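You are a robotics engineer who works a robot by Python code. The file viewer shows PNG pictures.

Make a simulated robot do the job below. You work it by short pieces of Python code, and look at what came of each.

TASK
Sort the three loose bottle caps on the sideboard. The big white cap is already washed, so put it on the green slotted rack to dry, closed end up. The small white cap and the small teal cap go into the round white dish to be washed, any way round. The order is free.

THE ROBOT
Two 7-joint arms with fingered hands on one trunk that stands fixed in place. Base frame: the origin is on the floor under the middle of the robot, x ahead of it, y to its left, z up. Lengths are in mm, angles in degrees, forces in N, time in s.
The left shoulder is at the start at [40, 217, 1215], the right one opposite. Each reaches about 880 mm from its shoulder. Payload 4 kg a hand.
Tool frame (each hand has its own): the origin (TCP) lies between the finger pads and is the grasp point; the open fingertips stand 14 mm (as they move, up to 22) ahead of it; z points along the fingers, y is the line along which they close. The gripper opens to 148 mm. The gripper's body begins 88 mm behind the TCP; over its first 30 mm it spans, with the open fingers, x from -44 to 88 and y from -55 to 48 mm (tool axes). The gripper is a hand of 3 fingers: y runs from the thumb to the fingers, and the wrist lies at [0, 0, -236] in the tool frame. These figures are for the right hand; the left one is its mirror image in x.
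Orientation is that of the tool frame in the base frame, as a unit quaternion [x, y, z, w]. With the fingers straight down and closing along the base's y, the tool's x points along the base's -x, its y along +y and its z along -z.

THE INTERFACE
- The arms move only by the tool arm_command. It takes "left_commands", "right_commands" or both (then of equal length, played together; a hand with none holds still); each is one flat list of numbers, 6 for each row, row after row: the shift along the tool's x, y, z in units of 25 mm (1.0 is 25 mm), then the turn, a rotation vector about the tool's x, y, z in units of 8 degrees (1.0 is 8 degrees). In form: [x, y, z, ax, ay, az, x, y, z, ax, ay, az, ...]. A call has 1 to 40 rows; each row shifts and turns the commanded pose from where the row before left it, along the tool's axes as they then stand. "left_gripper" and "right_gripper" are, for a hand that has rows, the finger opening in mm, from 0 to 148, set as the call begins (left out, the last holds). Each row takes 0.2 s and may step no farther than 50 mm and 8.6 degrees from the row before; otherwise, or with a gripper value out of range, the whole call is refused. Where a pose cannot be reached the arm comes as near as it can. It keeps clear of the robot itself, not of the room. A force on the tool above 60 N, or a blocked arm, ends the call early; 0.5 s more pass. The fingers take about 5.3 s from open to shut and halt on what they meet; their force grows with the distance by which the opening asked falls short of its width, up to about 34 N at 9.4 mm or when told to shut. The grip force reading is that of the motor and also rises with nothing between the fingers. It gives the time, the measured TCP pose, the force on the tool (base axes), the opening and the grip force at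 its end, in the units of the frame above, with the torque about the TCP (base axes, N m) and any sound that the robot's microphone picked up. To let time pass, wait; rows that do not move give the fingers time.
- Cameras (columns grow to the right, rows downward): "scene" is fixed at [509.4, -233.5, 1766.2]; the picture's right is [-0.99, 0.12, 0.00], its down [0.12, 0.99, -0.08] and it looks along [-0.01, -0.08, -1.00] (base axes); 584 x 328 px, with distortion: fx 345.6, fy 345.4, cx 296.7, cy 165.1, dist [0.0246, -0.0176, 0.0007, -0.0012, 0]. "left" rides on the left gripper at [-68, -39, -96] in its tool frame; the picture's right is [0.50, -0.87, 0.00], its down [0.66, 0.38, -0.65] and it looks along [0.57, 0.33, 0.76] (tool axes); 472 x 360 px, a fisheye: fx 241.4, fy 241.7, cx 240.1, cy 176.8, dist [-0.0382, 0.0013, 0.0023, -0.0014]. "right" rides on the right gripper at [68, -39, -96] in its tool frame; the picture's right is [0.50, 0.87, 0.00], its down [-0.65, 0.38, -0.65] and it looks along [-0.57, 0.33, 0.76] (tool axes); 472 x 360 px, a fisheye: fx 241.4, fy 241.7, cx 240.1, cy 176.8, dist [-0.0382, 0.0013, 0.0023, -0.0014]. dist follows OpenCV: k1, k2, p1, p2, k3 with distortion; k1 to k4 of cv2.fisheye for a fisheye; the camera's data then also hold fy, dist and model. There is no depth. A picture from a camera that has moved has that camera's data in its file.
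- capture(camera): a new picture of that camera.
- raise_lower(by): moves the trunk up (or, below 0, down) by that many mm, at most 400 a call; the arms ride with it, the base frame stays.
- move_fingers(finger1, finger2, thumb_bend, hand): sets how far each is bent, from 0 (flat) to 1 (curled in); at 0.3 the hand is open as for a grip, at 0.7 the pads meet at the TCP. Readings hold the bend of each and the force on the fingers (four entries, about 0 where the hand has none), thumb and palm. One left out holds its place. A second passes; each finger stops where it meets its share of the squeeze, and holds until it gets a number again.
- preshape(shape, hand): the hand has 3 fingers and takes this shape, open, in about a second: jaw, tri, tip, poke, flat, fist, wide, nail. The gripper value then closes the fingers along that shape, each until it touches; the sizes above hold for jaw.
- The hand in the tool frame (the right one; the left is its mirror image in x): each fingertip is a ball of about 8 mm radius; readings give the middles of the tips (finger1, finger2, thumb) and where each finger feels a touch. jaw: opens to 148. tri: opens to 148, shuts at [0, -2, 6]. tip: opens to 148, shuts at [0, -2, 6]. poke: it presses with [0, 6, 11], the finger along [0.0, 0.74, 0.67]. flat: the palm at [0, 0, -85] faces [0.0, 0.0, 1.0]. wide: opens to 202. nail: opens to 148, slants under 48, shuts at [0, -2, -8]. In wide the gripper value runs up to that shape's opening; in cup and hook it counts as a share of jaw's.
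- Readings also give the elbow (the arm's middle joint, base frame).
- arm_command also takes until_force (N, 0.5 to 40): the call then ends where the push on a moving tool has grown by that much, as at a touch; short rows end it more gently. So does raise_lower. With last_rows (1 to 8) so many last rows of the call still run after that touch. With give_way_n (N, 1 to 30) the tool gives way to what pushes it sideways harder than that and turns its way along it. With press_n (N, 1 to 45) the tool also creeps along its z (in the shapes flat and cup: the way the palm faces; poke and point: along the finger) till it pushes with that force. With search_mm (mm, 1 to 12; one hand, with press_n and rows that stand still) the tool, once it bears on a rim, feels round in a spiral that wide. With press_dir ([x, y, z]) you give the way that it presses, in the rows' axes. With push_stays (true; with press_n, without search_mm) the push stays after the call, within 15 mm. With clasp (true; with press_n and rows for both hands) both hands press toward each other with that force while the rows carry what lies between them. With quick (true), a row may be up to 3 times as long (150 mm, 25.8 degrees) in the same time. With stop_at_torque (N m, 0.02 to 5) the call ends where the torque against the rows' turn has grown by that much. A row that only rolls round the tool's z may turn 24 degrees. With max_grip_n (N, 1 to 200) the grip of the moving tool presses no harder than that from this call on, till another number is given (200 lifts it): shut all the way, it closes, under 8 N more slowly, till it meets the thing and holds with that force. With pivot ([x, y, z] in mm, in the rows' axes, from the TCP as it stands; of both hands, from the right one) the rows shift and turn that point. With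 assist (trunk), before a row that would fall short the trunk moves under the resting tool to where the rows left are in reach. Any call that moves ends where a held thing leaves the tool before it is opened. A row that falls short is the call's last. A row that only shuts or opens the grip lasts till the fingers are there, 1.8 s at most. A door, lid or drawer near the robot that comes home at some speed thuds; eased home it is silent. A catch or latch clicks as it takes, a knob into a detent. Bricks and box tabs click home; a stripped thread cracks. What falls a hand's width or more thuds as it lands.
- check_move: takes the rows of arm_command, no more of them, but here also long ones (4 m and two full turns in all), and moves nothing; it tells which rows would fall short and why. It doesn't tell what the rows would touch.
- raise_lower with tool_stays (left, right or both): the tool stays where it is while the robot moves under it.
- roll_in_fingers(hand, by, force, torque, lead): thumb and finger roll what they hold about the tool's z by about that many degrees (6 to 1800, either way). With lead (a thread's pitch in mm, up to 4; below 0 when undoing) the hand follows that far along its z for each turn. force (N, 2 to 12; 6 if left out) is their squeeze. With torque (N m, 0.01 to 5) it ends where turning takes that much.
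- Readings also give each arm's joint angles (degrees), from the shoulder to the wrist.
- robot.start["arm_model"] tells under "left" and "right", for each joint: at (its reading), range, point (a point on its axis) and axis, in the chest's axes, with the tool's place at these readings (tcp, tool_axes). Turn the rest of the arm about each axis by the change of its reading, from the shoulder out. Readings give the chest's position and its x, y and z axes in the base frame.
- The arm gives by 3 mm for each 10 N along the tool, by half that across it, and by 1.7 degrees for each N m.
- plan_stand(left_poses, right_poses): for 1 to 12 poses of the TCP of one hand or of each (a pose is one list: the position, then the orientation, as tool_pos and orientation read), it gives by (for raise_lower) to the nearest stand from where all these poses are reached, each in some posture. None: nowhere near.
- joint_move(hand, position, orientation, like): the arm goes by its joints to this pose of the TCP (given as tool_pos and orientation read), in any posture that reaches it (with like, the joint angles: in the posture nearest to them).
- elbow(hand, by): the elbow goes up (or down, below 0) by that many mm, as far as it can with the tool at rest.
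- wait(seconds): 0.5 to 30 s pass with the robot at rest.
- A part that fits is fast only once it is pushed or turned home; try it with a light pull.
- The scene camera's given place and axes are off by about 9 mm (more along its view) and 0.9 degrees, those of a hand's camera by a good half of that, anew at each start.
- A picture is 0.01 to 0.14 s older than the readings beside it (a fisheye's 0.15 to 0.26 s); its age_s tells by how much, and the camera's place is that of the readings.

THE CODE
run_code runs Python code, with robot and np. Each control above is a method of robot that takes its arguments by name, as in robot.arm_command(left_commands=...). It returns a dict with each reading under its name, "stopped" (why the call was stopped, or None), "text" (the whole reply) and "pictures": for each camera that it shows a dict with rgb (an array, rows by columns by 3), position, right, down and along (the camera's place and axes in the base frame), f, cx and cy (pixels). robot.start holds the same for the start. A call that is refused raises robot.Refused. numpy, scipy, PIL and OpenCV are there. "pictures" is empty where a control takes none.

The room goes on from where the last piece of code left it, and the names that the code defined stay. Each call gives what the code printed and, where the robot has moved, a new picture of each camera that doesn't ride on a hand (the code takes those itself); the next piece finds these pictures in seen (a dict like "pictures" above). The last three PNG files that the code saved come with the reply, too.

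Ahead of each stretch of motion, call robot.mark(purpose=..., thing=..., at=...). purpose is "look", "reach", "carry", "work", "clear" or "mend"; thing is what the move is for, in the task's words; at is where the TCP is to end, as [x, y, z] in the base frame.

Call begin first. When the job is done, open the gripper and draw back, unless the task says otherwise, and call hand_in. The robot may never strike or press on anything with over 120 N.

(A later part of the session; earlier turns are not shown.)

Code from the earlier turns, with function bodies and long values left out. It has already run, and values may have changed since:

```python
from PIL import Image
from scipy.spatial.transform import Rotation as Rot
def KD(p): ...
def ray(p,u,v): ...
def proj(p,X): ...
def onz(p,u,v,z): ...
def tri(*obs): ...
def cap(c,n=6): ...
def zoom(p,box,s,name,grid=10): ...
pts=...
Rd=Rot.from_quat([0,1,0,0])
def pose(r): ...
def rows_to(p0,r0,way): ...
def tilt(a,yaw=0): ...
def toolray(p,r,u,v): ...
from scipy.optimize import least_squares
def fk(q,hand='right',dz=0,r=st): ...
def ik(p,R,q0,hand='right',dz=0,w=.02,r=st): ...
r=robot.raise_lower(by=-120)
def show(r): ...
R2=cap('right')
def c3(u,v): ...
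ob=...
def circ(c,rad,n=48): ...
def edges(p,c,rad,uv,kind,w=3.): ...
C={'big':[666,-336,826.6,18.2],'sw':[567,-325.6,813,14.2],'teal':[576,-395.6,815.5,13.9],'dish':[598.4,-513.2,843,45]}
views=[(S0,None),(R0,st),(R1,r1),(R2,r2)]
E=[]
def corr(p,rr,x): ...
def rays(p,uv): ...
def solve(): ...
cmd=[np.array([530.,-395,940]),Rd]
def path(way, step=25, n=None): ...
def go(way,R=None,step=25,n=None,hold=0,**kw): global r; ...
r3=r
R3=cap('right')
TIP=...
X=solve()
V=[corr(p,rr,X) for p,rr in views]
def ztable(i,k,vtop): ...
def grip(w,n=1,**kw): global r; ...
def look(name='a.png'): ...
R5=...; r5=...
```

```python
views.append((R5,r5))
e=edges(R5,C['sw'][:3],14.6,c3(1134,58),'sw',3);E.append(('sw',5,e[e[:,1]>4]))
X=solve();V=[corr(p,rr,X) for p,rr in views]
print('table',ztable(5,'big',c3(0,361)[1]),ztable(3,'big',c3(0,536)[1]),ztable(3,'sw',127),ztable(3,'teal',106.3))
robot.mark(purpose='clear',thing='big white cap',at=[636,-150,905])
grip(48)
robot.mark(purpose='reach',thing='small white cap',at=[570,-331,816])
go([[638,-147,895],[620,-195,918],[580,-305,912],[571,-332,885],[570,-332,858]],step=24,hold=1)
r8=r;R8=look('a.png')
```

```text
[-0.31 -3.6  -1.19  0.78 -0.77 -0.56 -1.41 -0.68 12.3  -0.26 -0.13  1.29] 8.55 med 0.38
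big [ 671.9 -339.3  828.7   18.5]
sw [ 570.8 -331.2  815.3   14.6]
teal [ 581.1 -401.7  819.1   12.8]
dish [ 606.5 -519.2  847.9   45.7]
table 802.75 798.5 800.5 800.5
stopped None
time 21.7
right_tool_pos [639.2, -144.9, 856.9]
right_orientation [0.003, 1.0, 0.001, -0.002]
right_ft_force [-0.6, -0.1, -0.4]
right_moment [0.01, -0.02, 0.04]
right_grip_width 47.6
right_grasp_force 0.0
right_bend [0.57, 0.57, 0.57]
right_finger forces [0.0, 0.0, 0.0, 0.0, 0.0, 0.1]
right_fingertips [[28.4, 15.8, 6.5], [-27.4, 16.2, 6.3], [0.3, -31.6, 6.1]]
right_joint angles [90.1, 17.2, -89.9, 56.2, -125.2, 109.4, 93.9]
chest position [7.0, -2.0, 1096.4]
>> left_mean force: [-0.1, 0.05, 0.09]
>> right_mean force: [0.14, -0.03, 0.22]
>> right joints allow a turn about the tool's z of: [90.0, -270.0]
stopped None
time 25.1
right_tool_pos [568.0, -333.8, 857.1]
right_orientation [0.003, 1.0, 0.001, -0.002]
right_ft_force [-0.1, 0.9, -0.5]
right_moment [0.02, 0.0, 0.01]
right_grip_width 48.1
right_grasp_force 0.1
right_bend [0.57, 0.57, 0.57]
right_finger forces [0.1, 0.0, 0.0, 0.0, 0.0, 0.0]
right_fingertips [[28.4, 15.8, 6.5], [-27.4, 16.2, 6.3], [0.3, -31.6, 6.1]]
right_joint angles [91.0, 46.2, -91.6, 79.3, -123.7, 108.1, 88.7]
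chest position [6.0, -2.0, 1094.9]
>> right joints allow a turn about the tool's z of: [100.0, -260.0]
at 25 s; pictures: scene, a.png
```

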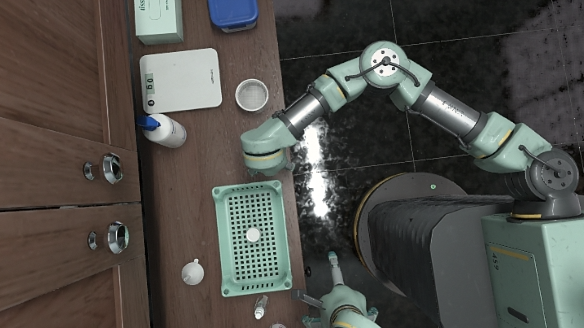

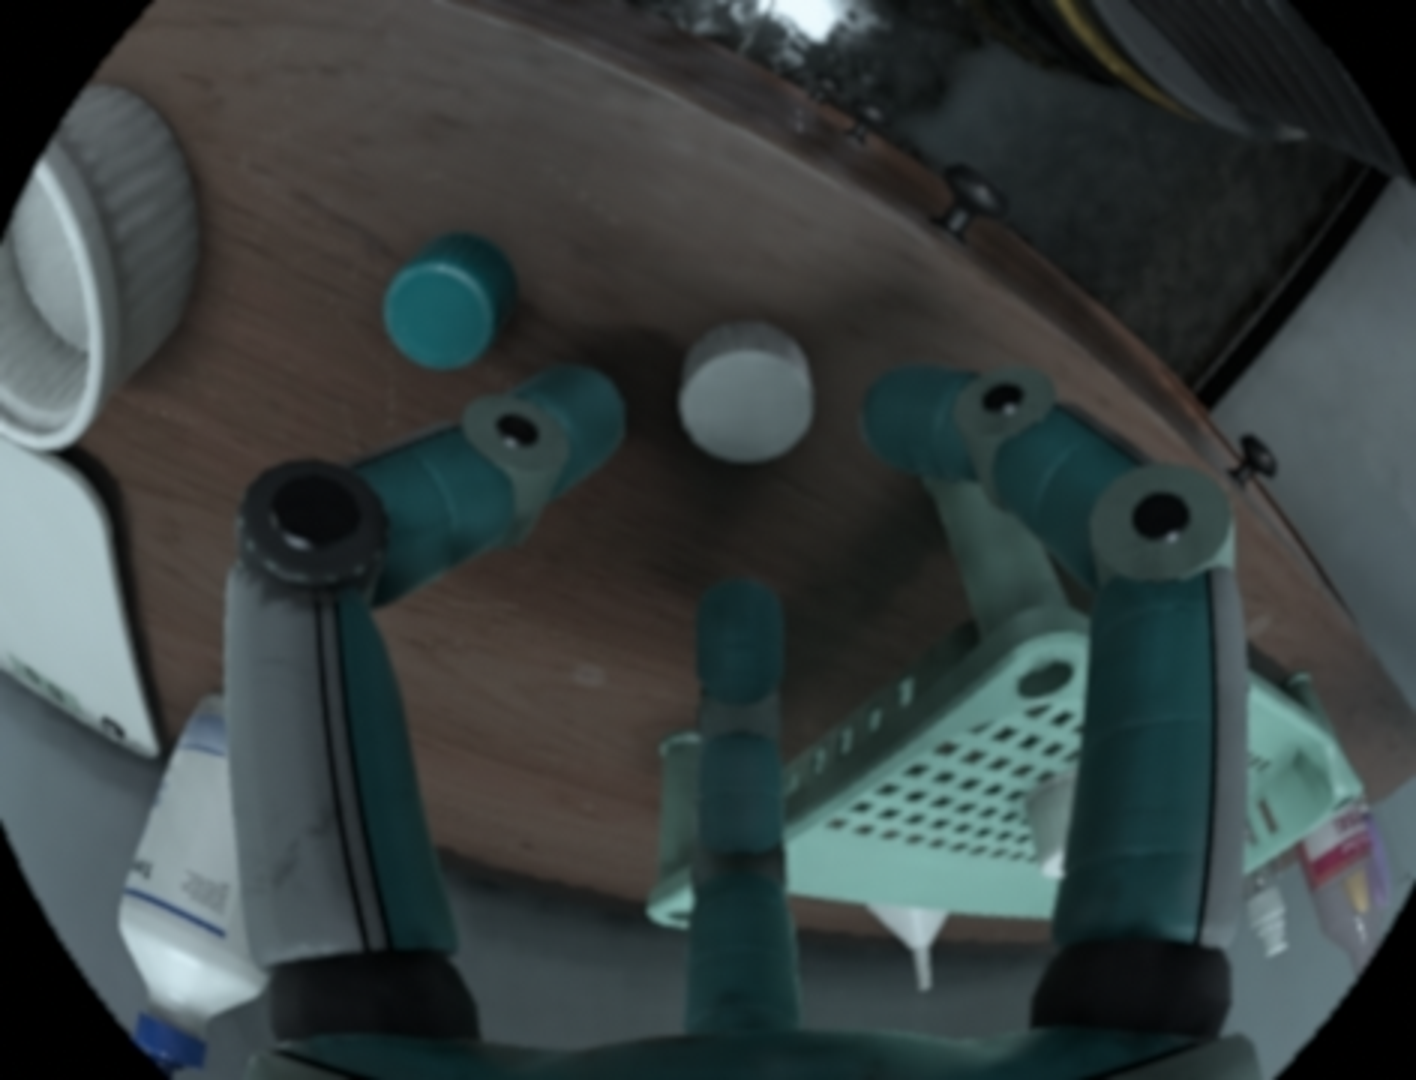

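```python
views.append((R8,r8))
E.append(('sw',6,edges(R8,C['sw'][:3],14.6,c3(746,406),'sw',2)))
E.append(('teal',6,edges(R8,C['teal'][:3],13,c3(439,315),'teal',2)))
X=solve();V=[corr(p,rr,X) for p,rr in views]
print('table',ztable(6,'sw',c3(0,321)[1]),ztable(6,'teal',c3(0,232)[1]))
def over(p,circs,box,s,name):
    from PIL import ImageDraw
    im=zoom(p,box,s,name);d=ImageDraw.Draw(im)
    for c,rad,col in circs:
        for u,v in proj(p,circ(c,rad,60)):
            x,y=(u-box[0]+.5)*s,(v-box[1]+.5)*s;d.ellipse([x-1.5,y-1.5,x+1.5,y+1.5],fill=col)
    im.save(name)
D=C['dish']
over(V[6],[(C[k][:3],C[k][3],'red') for k in ('sw','teal')]+[([*C[k][:2],801],C[k][3],'yellow') for k in ('sw','teal')],(115,65,285,165),8,'a.png')
dc=[(D[:3],D[3],'red'),(D[:3],42,'blue'),([*D[:2],838],38,'green'),([*D[:2],807],34,'yellow')]
over(V[2],dc,(100,30,190,115),11,'b.png');over(V[1],dc,(115,115,190,190),12,'c.png')
for uv,x in ((c3(516,431),9),(c3(315,510),12)):
    o,d=toolray(V[6],r8,*uv); print((o+d*(x-o[0])/d[0]).round(1))
for uv,x in ((c3(556,446),9),(c3(500,430),9),(c3(352,515),12),(c3(440,458),7)):
    o,d=toolray(V[5],r5,*uv); print((o+d*(x-o[0])/d[0]).round(1))
```

```text
[ 0.11 -3.61 -0.47  0.61 -0.83 -0.3  -1.29 -0.31  9.29 -0.29 -0.17  1.04] 8.61 med 0.41
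big [ 671.7 -339.8  829.1   18.5]
sw [ 571.  -331.3  815.8   14.5]
teal [ 581.1 -401.5  819.3   12.8]
dish [ 605.9 -519.1  847.3   45.7]
table 804.25 804.25
[  9.  -41.6 -20.2]
[ 12.  -57.8 -49.4]
[  9.  -36.5 -18. ]
[  9.  -44.3 -19.9]
[ 12.  -54.9 -46.7]
[  7.  -49.8 -27.5]
at 25 s; pictures: a.png, b.png, c.png
```

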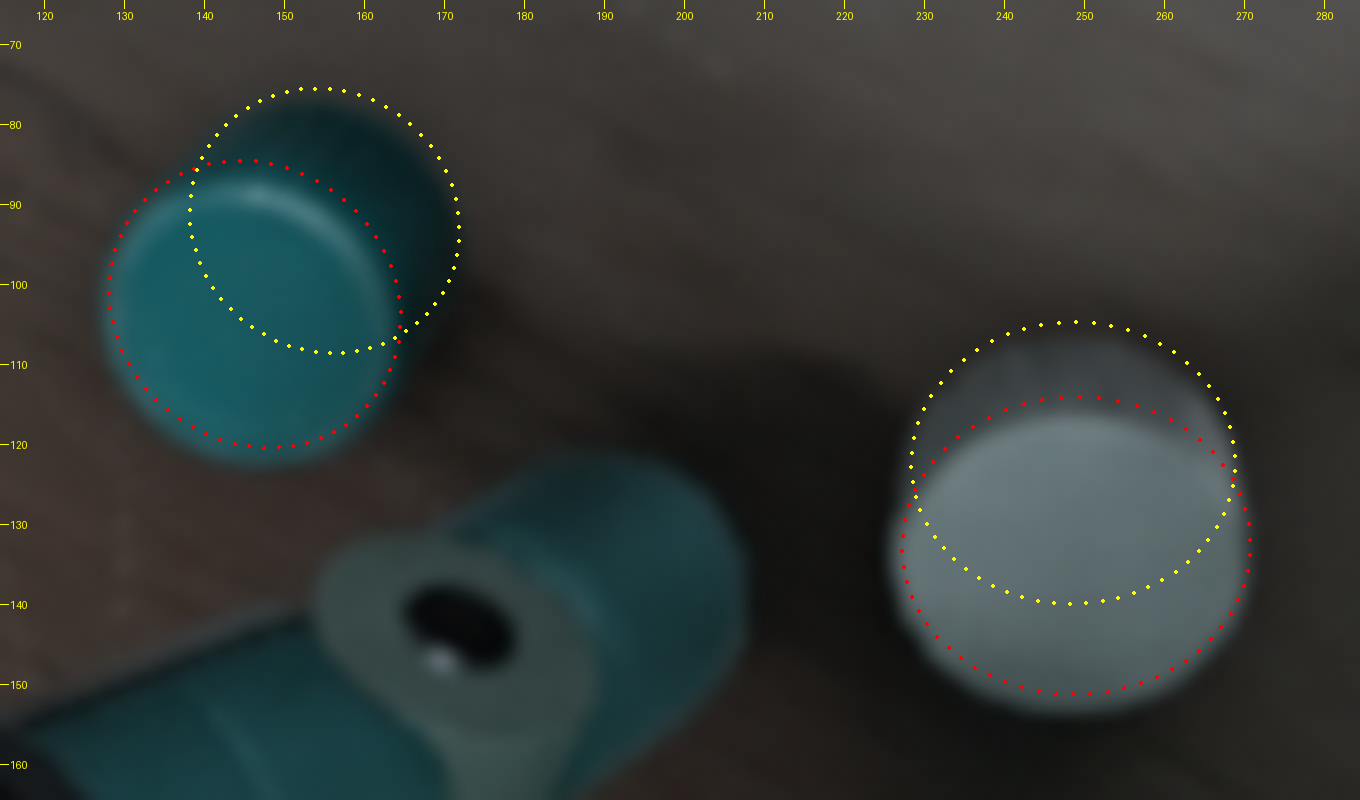

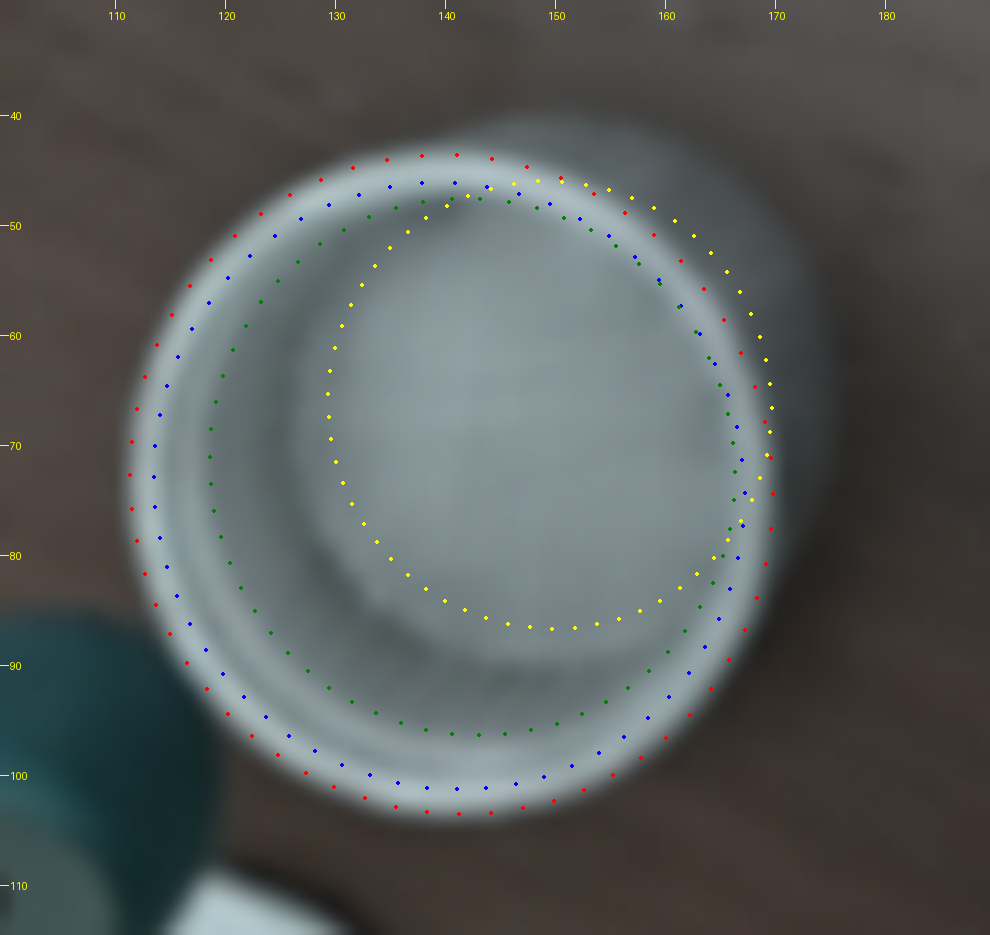

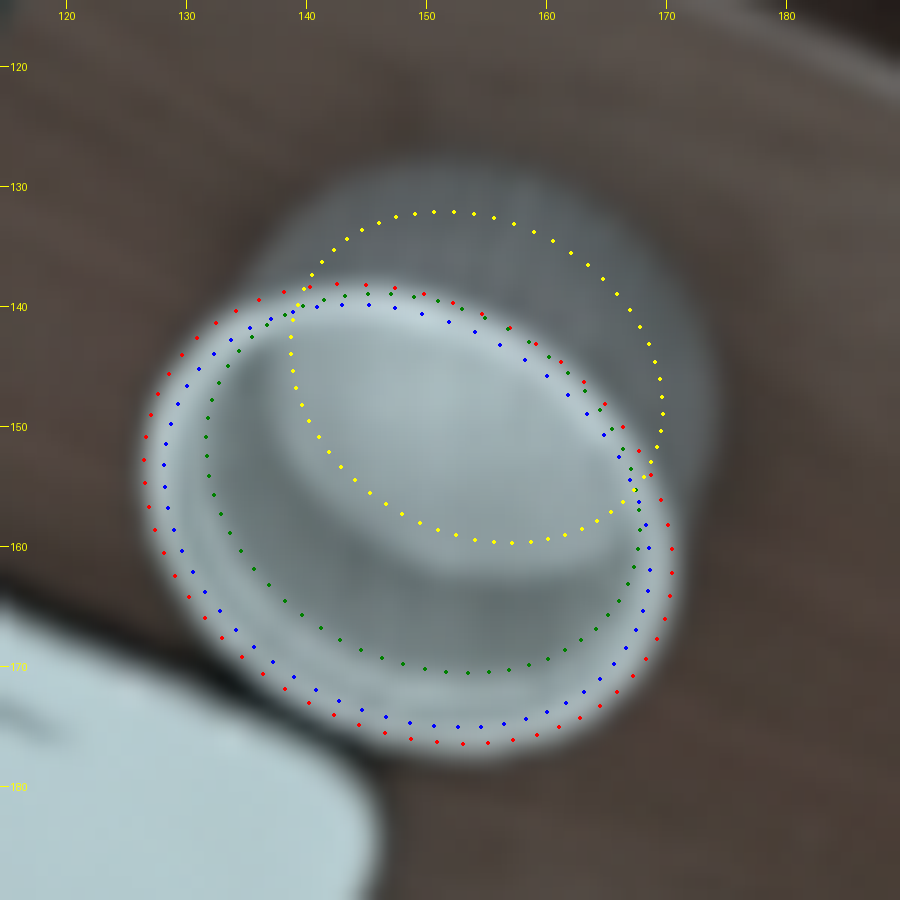

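```python
cmd[0]=pose(r)[0]
go([[571.3,-331.2,817.5]],n=8,until_force=2.5,right_gripper=43)
r9=r;R9=look('a.png')
```

```text
stopped None
time 27.3
right_tool_pos [574.1, -329.5, 818.9]
right_orientation [0.003, 1.0, 0.001, -0.002]
right_ft_force [-0.2, 0.1, -0.5]
right_moment [0.0, 0.0, -0.02]
right_grip_width 42.9
right_grasp_force 0.1
right_bend [0.59, 0.59, 0.59]
right_finger forces [0.1, 0.0, 0.0, 0.0, 0.0, 0.1]
right_fingertips [[24.9, 13.2, 5.8], [-24.8, 14.8, 6.0], [-0.5, -29.6, 6.0]]
right_joint angles [86.5, 44.9, -90.9, 77.4, -124.2, 103.9, 90.1]
chest position [6.1, -1.9, 1094.9]
>> right joints allow a turn about the tool's z of: [100.0, -260.0]
at 27 s; pictures: scene, a.png
```

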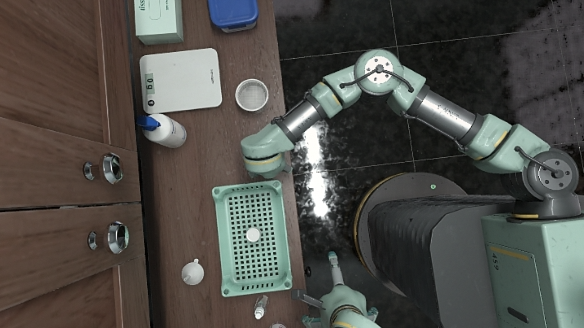

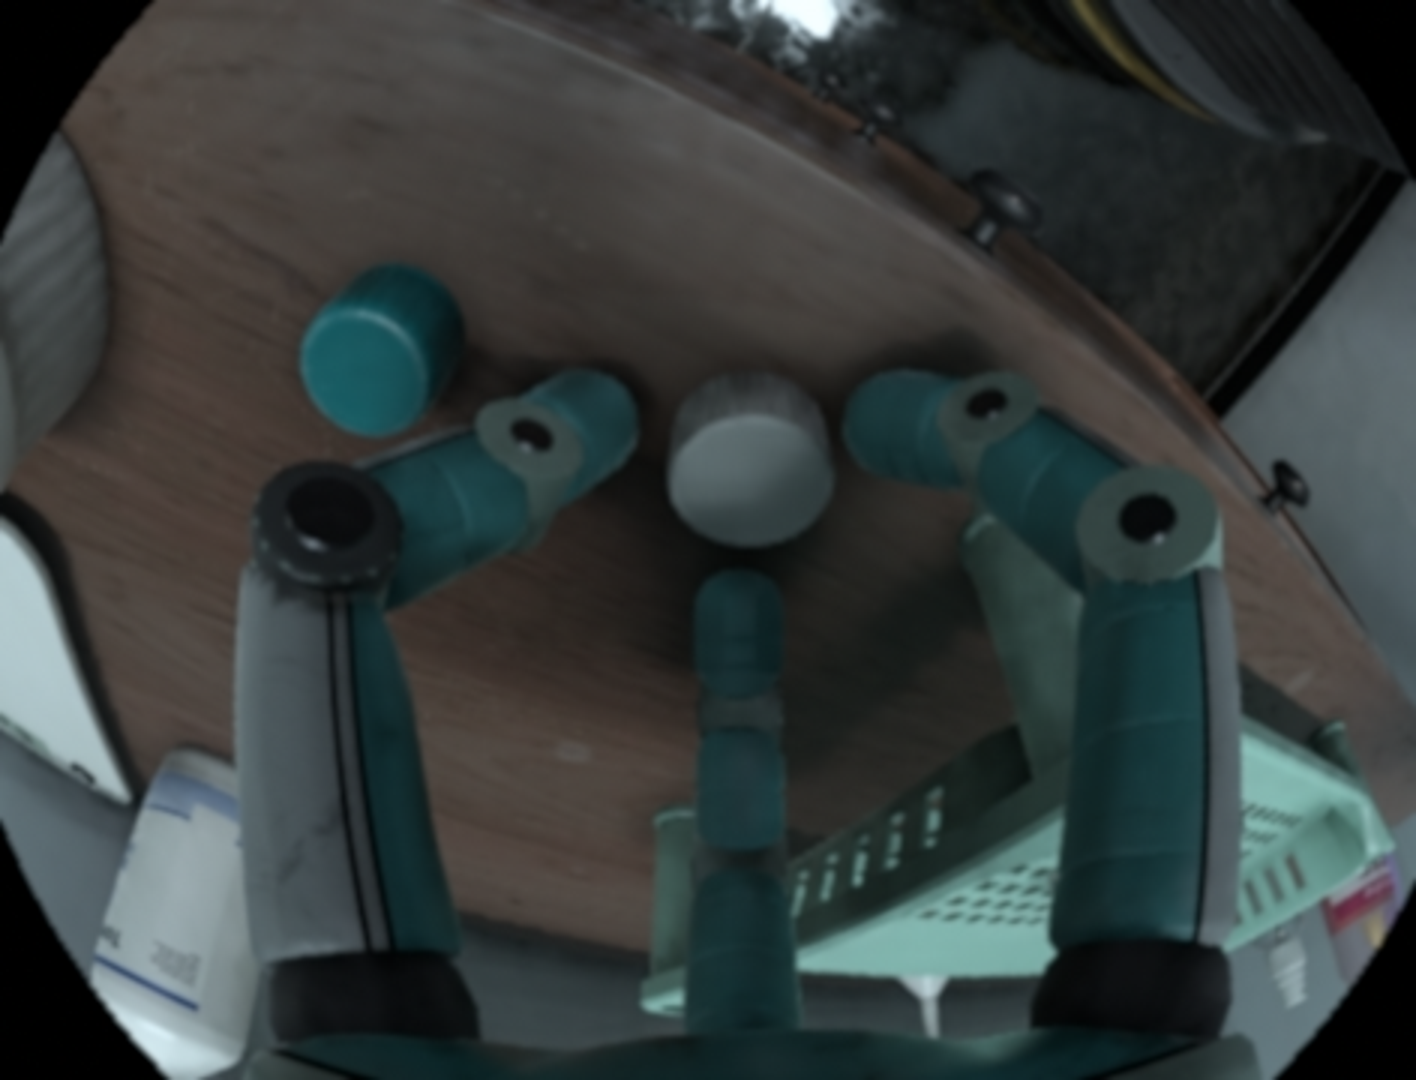

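```python
def locate(p,rr,obs):
    v=corr(p,rr,X);es=[(k,edges(v,C[k][:3],C[k][3],uv,k,2.5)) for k,uv in obs]
    def f(x):
        res=[]
        for k,e in es:
            o=v['position']+x;d=rays(v,e);t=(C[k][2]-o[2])/d[:,2];Y=o+d*t[:,None];res.append(np.linalg.norm(Y[:,:2]-C[k][:2],axis=1)-C[k][3])
        return np.concatenate(res)
    s=least_squares(f,np.zeros(3),loss='soft_l1',f_scale=.3);print('TCP in model frame',(pose(rr)[0]+s.x).round(1),'offset',s.x.round(1),np.median(abs(s.fun)).round(2));return pose(rr)[0]+s.x
locate(R8,r8,[('sw',c3(746,406)),('teal',c3(439,315))])
T=locate(R9,r9,[('sw',c3(751,481)),('teal',c3(364,372))])
print(C)
```

```text
TCP in model frame [ 567.  -334.1  856. ] offset [-1.  -0.3 -1.1] 0.12
TCP in model frame [ 573.  -331.2  821.4] offset [-1.1 -1.7  2.5] 0.21
{'big': array([ 671.66382413, -339.79388429,  829.09225687,   18.47451166]), 'sw': array([ 571.04322271, -331.26274005,  815.79635382,   14.52254607]), 'teal': array([ 581.12825667, -401.50669322,  819.28667573,   12.82604136]), 'dish': array([ 605.89327199, -519.10610322,  847.28241008,   45.66085813])}
at 27 s; pictures: none, as the robot has not moved
```

```python
R9b=cap('right');print(R9b['position'],R9['position'],R9b['age_s'])
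T=locate(R9b,r9,[('sw',c3(751,484)),('teal',c3(362,374))])
print(np.abs(R9b['rgb'].astype(int)-R9['rgb']).mean())
```

```text
[ 507.  -368.4  914.5] [ 507.  -368.4  914.5] 0.217
TCP in model frame [ 573.  -331.2  821.4] offset [-1.1 -1.7  2.5] 0.21
0.8130218141870684
at 27 s; pictures: none, as the robot has not moved
```

```python
cmd[0]=pose(r)[0]
go([cmd[0]+[-2,-.5,-2.5]],n=1)
grip(0,max_grip_n=6);r10=r;R10=look('a.png')
```

```text
stopped None
time 27.8
right_tool_pos [572.1, -330.8, 816.1]
right_orientation [0.003, 1.0, 0.001, -0.002]
right_ft_force [-0.3, -0.2, 0.1]
right_moment [0.02, -0.03, -0.03]
right_grip_width 42.9
right_grasp_force 0.0
right_bend [0.59, 0.59, 0.59]
right_finger forces [0.0, 0.1, 0.1, 0.0, 0.0, 0.0]
right_fingertips [[24.9, 13.2, 5.8], [-24.8, 14.8, 6.0], [-0.5, -29.6, 6.0]]
right_joint angles [86.1, 45.2, -90.8, 77.9, -124.3, 103.6, 90.5]
chest position [6.0, -2.0, 1094.9]
>> right joints allow a turn about the tool's z of: [100.0, -270.0]
stopped None
time 29.2
right_tool_pos [572.2, -330.8, 816.0]
right_orientation [0.003, 1.0, 0.001, -0.002]
right_ft_force [0.0, 0.5, 0.9]
right_moment [0.0, 0.02, 0.02]
right_grip_width 26.5
right_grasp_force 6.6
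right_bend [0.63, 0.63, 0.63]
right_finger forces [5.2, 4.5, 0.0, 0.0, 4.9, 0.0]
right_fingertips [[18.7, 10.9, 5.3], [-17.2, 10.2, 5.7], [-0.3, -19.5, 4.4]]
right_joint angles [86.1, 45.2, -90.8, 77.9, -124.3, 103.6, 90.6]
chest position [6.1, -2.0, 1094.9]
>> left_mean force: [0.08, 0.11, -0.17]
>> right_mean force: [0.3, -0.14, 0.17]
>> right_touch: [[12.7, 8.1, 5.0], [-12.3, 8.5, 4.6], [1.9, -12.6, 3.8]]
>> right joints allow a turn about the tool's z of: [100.0, -270.0]
at 29 s; pictures: scene, a.png
```

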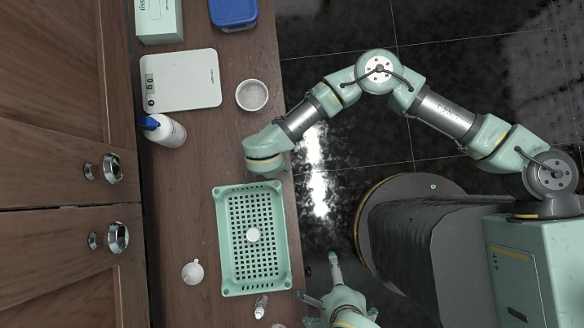

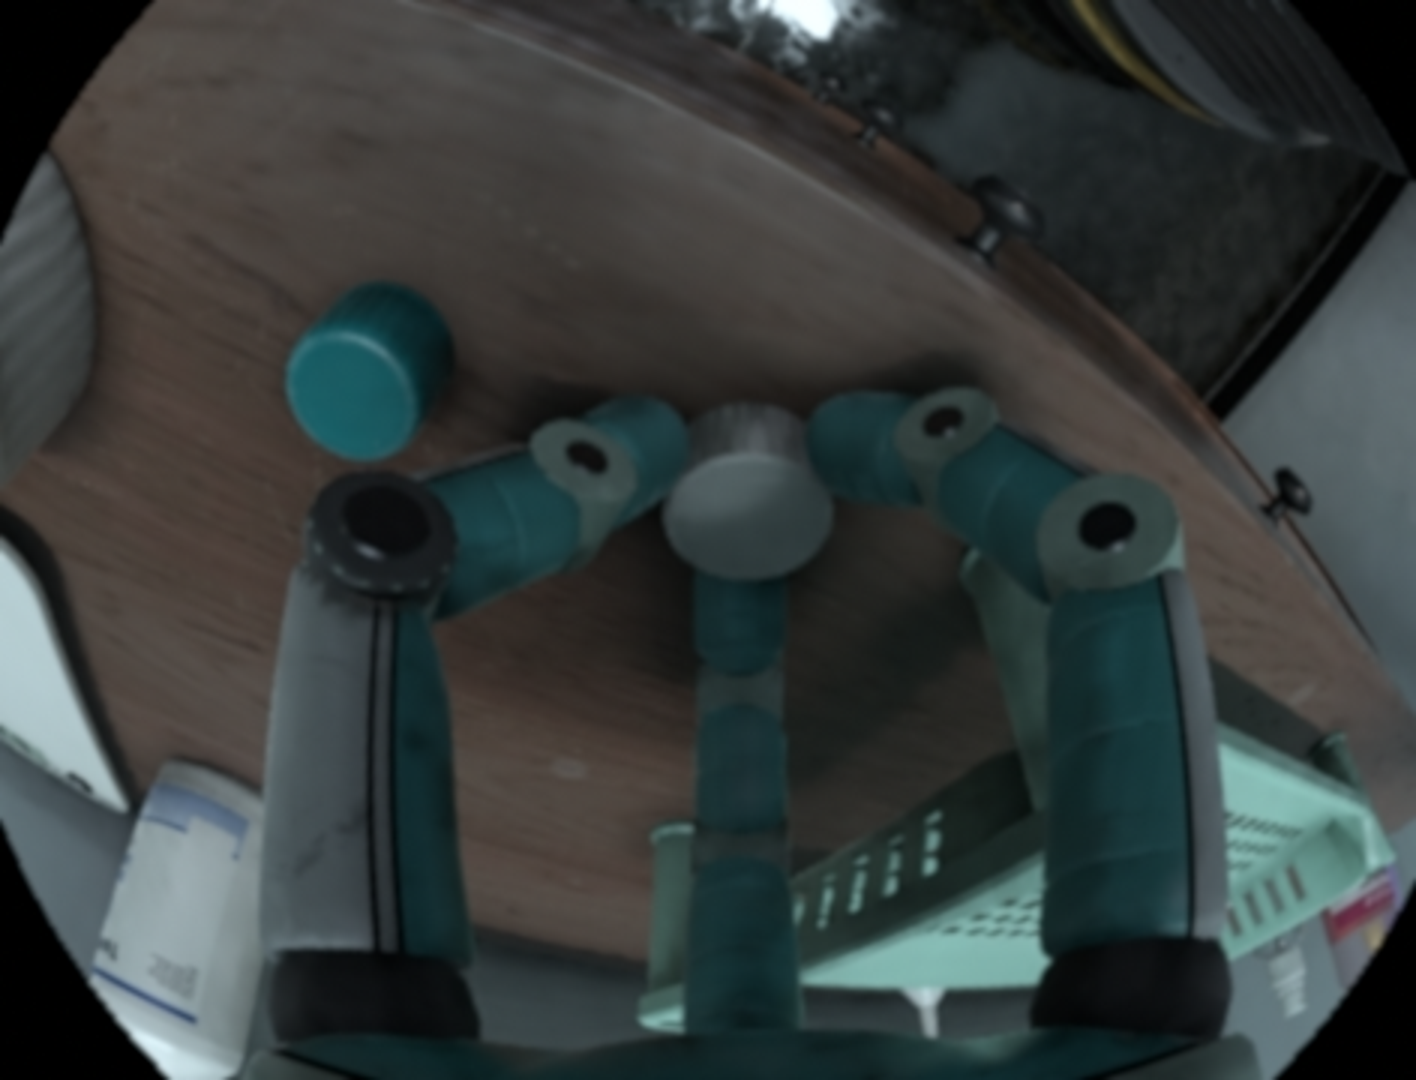

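```python
robot.mark(purpose='carry',thing='small white cap',at=[606,-513,843])
cmd[0]=pose(r)[0]
go([[573,-337,855],[582,-395,882],[602,-490,882],[606,-513,870]],step=20,hold=2)
r11=r;R11=look('a.png')
v=corr(R11,r11,X)
dc=[(D[:3],D[3],'red'),(D[:3],42,'blue'),([*D[:2],838],38,'green'),([*D[:2],810],37,'yellow')]
over(v,dc,(130,60,340,240),6,'b.png')
```

```text
stopped None
time 33.0
right_tool_pos [604.9, -512.1, 869.6]
right_orientation [0.001, 1.0, -0.001, 0.0]
right_ft_force [-0.6, 0.0, -1.3]
right_moment [0.02, -0.01, -0.01]
right_grip_width 25.5
right_grasp_force 6.3
right_bend [0.63, 0.63, 0.64]
right_finger forces [5.5, 4.4, 0.0, 0.1, 4.7, 0.0]
right_fingertips [[18.8, 11.3, 6.6], [-17.2, 10.2, 5.7], [0.0, -18.9, 6.6]]
right_joint angles [93.7, 42.8, -97.2, 35.4, -119.3, 108.1, 47.8]
chest position [6.1, -2.4, 1094.9]
>> left_mean force: [0.01, 0.13, 0.02]
>> right_mean force: [0.02, 0.23, -0.23]
>> right_touch: [[13.6, 7.9, 7.2], [-12.3, 9.2, 5.2], [1.5, -13.6, 6.2]]
>> right joints allow a turn about the tool's z of: [130.0, -220.0]
at 33 s; pictures: scene, a.png, b.png
```

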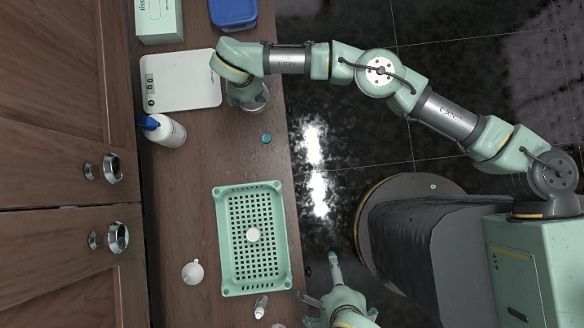

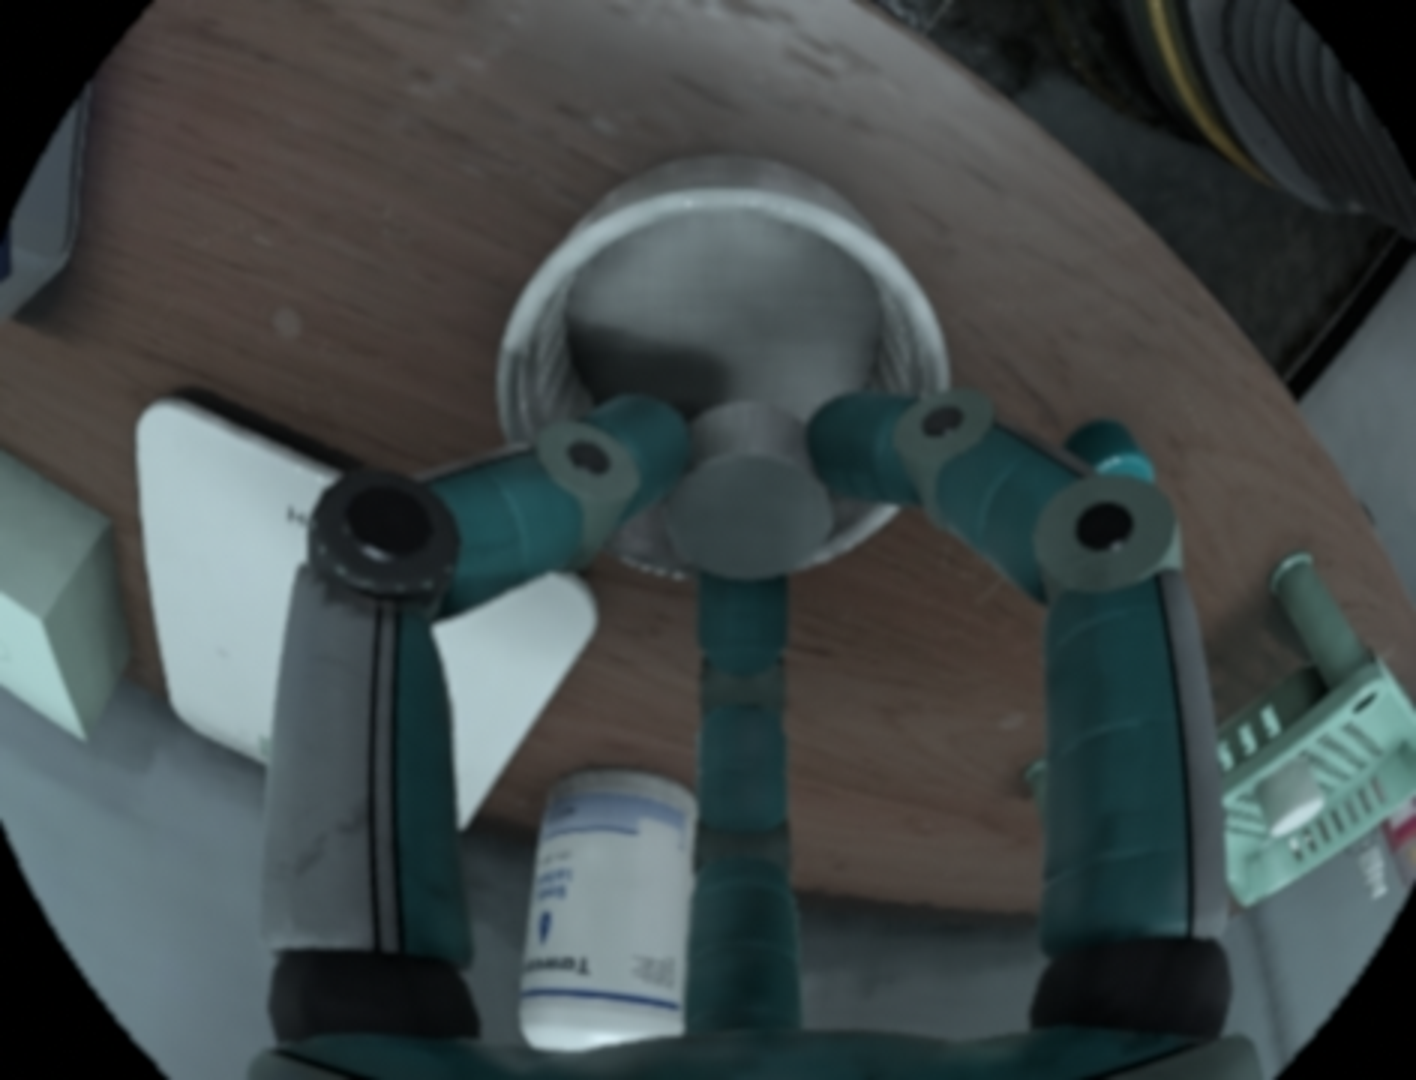

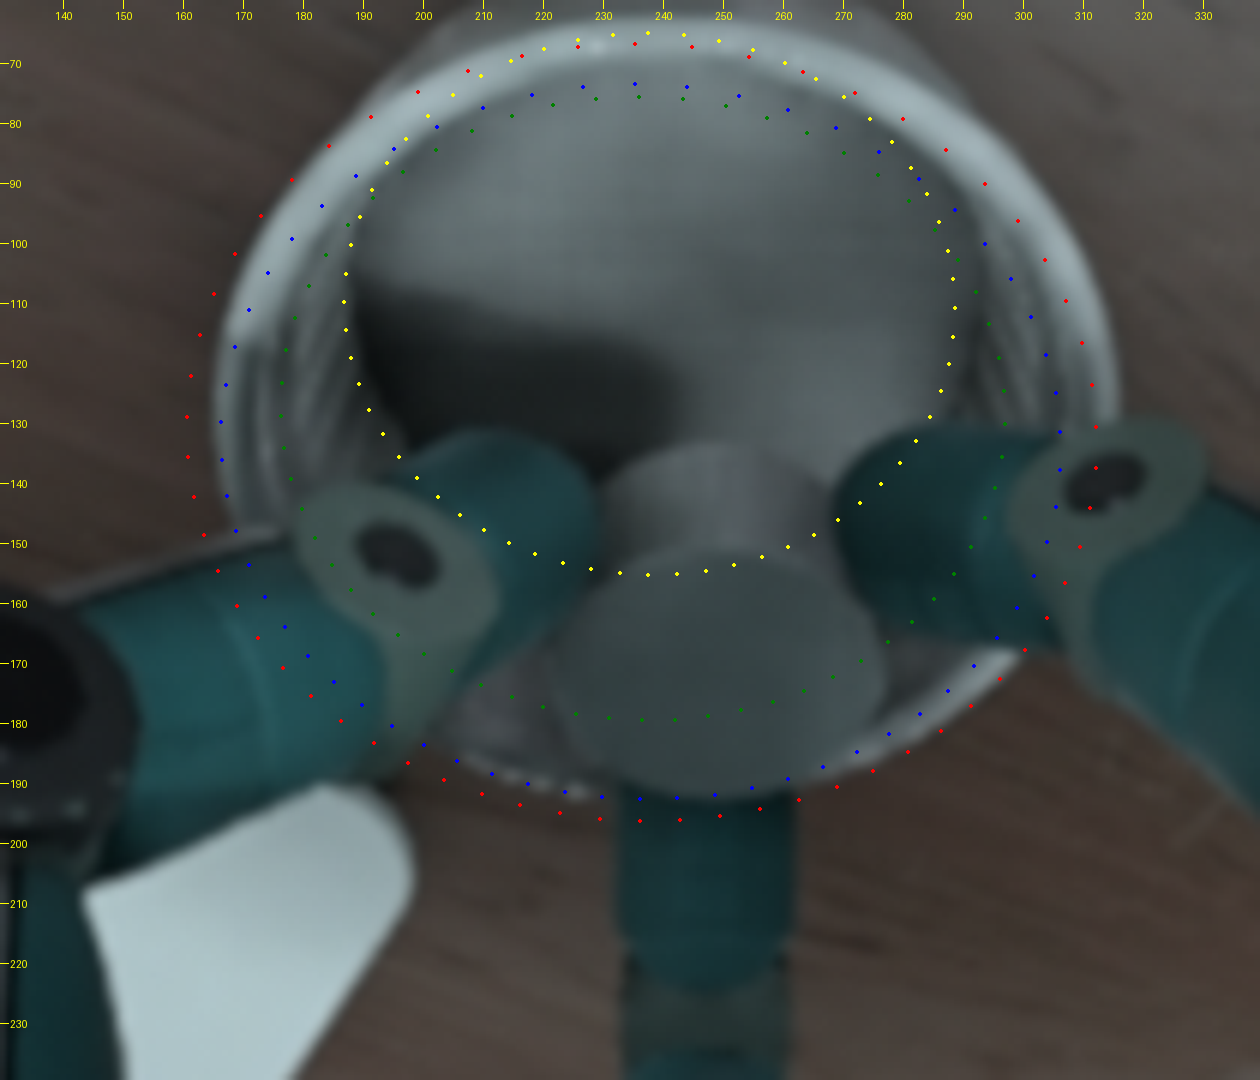

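```python
def fitrim(v,e,rad=45.7):
    def f(x):
        d=rays(v,e);t=(x[2]-v['position'][2])/d[:,2];Y=v['position']+d*t[:,None];return np.linalg.norm(Y[:,:2]-x[:2],axis=1)-rad
    s=least_squares(f,D[:3]);print(s.x.round(1),s.fun.round(1));return s.x
Dn=fitrim(v,np.array([[240,62.3],[165,126.2],[316.2,126.2],[297.8,170.3],[274.5,186.5],[224.5,193.2],[184.5,86.2],[296.2,82.8]]))
prof=np.array([[45.7,-2],[44,0],[41.7,-1.5],[41,-6],[38.5,-9],[38,-20],[37,-37]])
prof=np.concatenate([np.linspace(a,b,12) for a,b in zip(prof,prof[1:])])
def clear(off,z,op,R=Rd):
    rt=op/2+8;ch=np.array([[rt,6,8.5],[rt+12.5,-18.5,8.7],[rt*.35+46.5,-47,12]]);ch=np.concatenate([np.linspace(a,b,12) for a,b in zip(ch,ch[1:])]);m=1e9
    for an in (30,150,270):
        Pt=R.apply(np.stack([ch[:,0]*np.cos(np.radians(an)),ch[:,0]*np.sin(np.radians(an)),ch[:,1]],1))+[off[0],off[1],z]
        q=np.stack([np.hypot(Pt[:,0],Pt[:,1]),Pt[:,2]],1)
        m=min(m,(np.linalg.norm(q[:,None]-prof,axis=2).min(1)-ch[:,2]).min())
    return m
for op in (33,29):
  for d in (0,4,6,8,10,12,14,18,20,-20):
    out=[]
    for a in (0,8,15):
        R=Rot.from_euler('x',a,degrees=True)*Rd
        z=30
        while clear([0,d-8*np.sin(np.radians(a))],z-1,op,R)>1 and z>-30: z-=1
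        out.append(z)
    print(op,d,out)
```

```text
[ 603.2 -517.7  846.1] [ 0.4 -0.3 -0.1 -0.9 -0.5  1.2 -0.9  0.8]
33 0 [-8, 1, 6]
33 4 [-3, -5, 2]
33 6 [-1, -5, -1]
33 8 [1, -2, -3]
33 10 [4, 1, -1]
33 12 [7, 4, 1]
33 14 [10, 8, 6]
33 18 [13, 11, 9]
33 20 [14, 12, 10]
33 -20 [16, 19, 22]
29 0 [-11, -2, 3]
29 4 [-7, -8, -1]
29 6 [-5, -10, -3]
29 8 [-2, -7, -4]
29 10 [0, -4, -6]
29 12 [3, 0, -2]
29 14 [7, 3, 0]
29 18 [12, 10, 8]
29 20 [13, 11, 10]
29 -20 [16, 19, 21]
at 33 s; pictures: none, as the robot has not moved
```

```python
cmd[0]=pose(r)[0]
go([[603.3,-511.7,845]],n=6,until_force=2.5)
if r['stopped'] is None:
    robot.mark(purpose='clear',thing='small white cap',at=[603,-510,875])
    grip(33.5)
R12=look('a.png');r12=r
```

```text
stopped stopped in row 6 (right hand): the force on the tool changed by as much as was asked; the commanded pose now lies on the row's line, as far along as the tool got
time 35.0
right_tool_pos [602.5, -511.8, 847.9]
right_orientation [0.001, 1.0, 0.0, 0.0]
right_ft_force [0.4, 0.8, 0.3]
right_moment [-0.03, 0.0, -0.01]
right_grip_width 25.4
right_grasp_force 6.3
right_bend [0.63, 0.63, 0.64]
right_finger forces [6.4, 5.5, 0.0, 0.1, 5.0, 0.1]
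right_fingertips [[18.8, 11.3, 6.6], [-16.9, 11.7, 4.7], [0.0, -18.9, 6.6]]
right_joint angles [91.1, 43.3, -96.1, 36.2, -118.6, 105.4, 49.5]
chest position [6.1, -2.3, 1094.9]
>> right_touch: [[15.0, 9.2, 5.2], [-13.1, 9.6, 5.1], [0.3, -13.8, 6.4]]
>> right joints allow a turn about the tool's z of: [130.0, -220.0]
>> stopped in row 6 (right hand): the force on the tool changed by as much as was asked; the commanded pose now lies on the row's line, as far along as the tool got
at 35 s; pictures: scene, a.png
```

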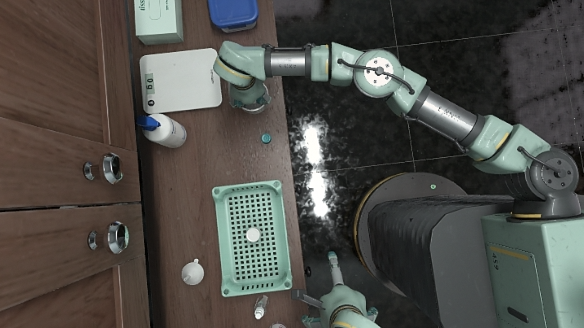

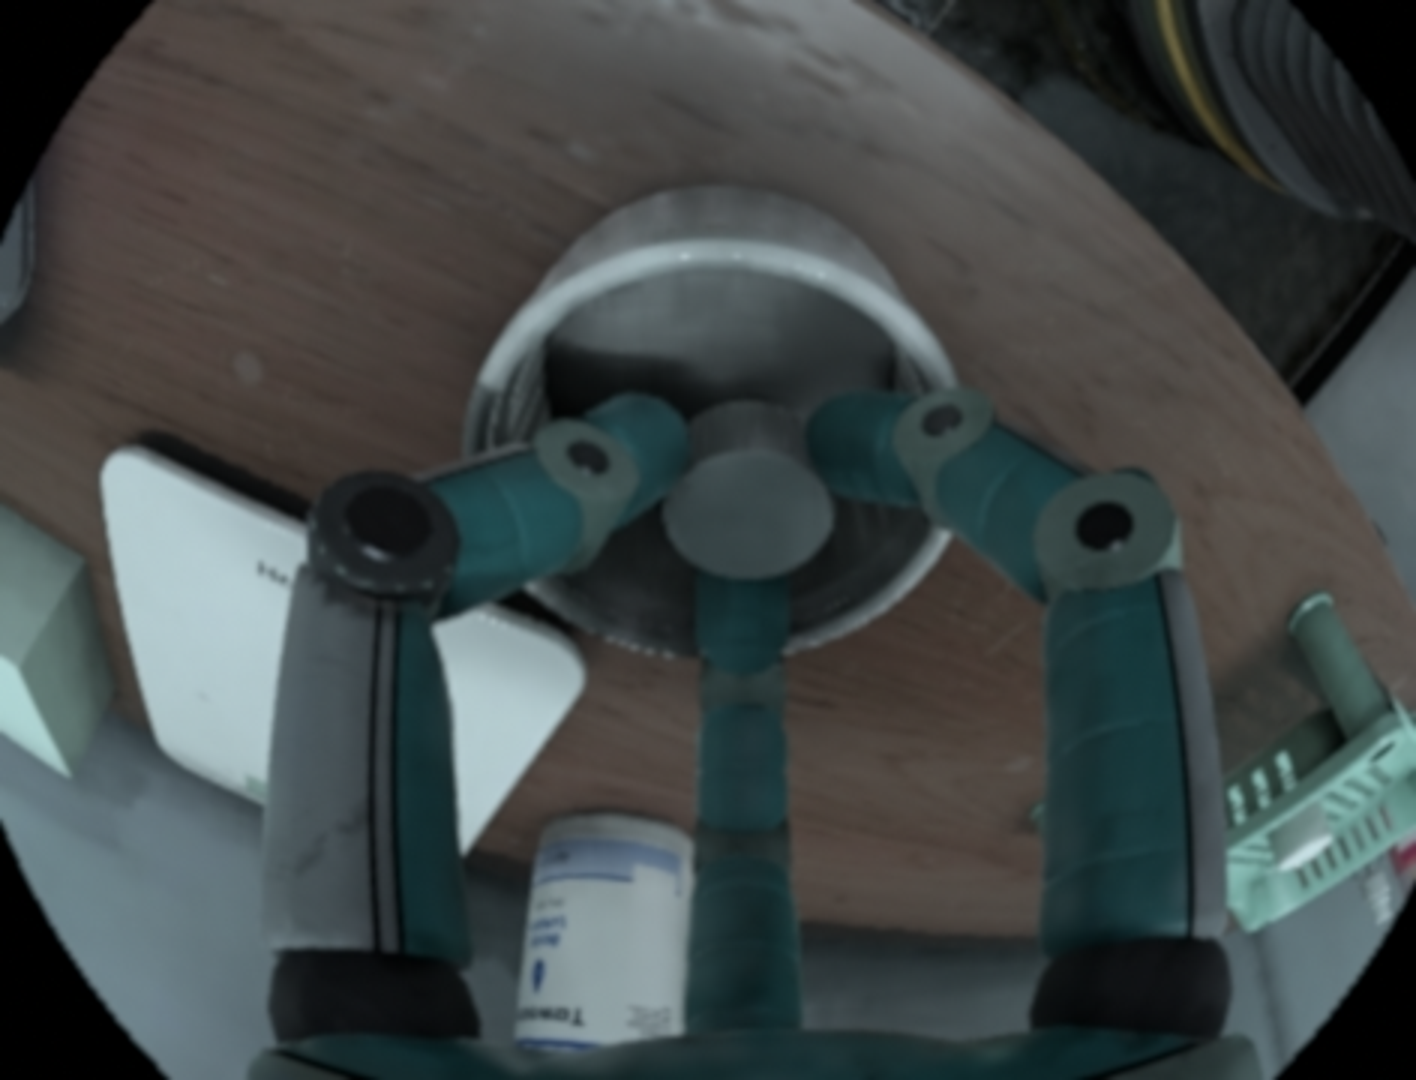

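```python
v=corr(R12,r12,X)
Dn2=fitrim(v,np.array([c3(*a) for a in [(715,238),(462,445),(500,338),(600,262),(860,275),(945,365),(950,545),(880,618),(810,648),(660,658),(560,617)]]))
print(pose(r12)[0]-Dn2, clear((pose(r12)[0]-Dn2)[:2],(pose(r12)[0]-Dn2)[2],26))
```

```text
[ 606.1 -517.7  848.1] [ 0.5 -0.6 -0.2  0.2  0.5 -0.7 -0.2  0.2 -0.4  0.7 -0. ]
[-3.63739363  5.87311006 -0.15017831] 2.2041141647417177
at 35 s; pictures: none, as the robot has not moved
```

```python
robot.mark(purpose='clear',thing='small white cap',at=[605,-510,880])
cmd[0]=pose(r)[0]
go([cmd[0]+[3,0,.5]],n=1,hold=3,right_gripper=33.5)
r13=r;R13=look('a.png')
```

```text
stopped None
time 36.3
right_tool_pos [606.8, -511.8, 849.0]
right_orientation [0.001, 1.0, 0.0, 0.001]
right_ft_force [-0.8, -1.4, 2.3]
right_moment [0.02, -0.03, 0.01]
right_grip_width 32.4
right_grasp_force 0.0
right_bend [0.61, 0.62, 0.62]
right_finger forces [0.9, 2.0, 0.0, 0.0, 0.1, 0.0]
right_fingertips [[21.2, 11.4, 6.0], [-19.6, 13.5, 5.6], [-0.1, -23.9, 5.8]]
right_joint angles [91.1, 42.2, -96.2, 34.0, -118.5, 105.6, 48.3]
chest position [5.8, -2.4, 1094.9]
>> left_mean force: [-0.14, -0.02, 0.28]
>> right_mean force: [-0.41, -1.02, 1.02]
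>> right_touch: [[33.1, 19.8, 3.2], [-31.5, 19.7, 2.9], -]
>> right joints allow a turn about the tool's z of: [130.0, -220.0]
at 36 s; pictures: scene, a.png
```

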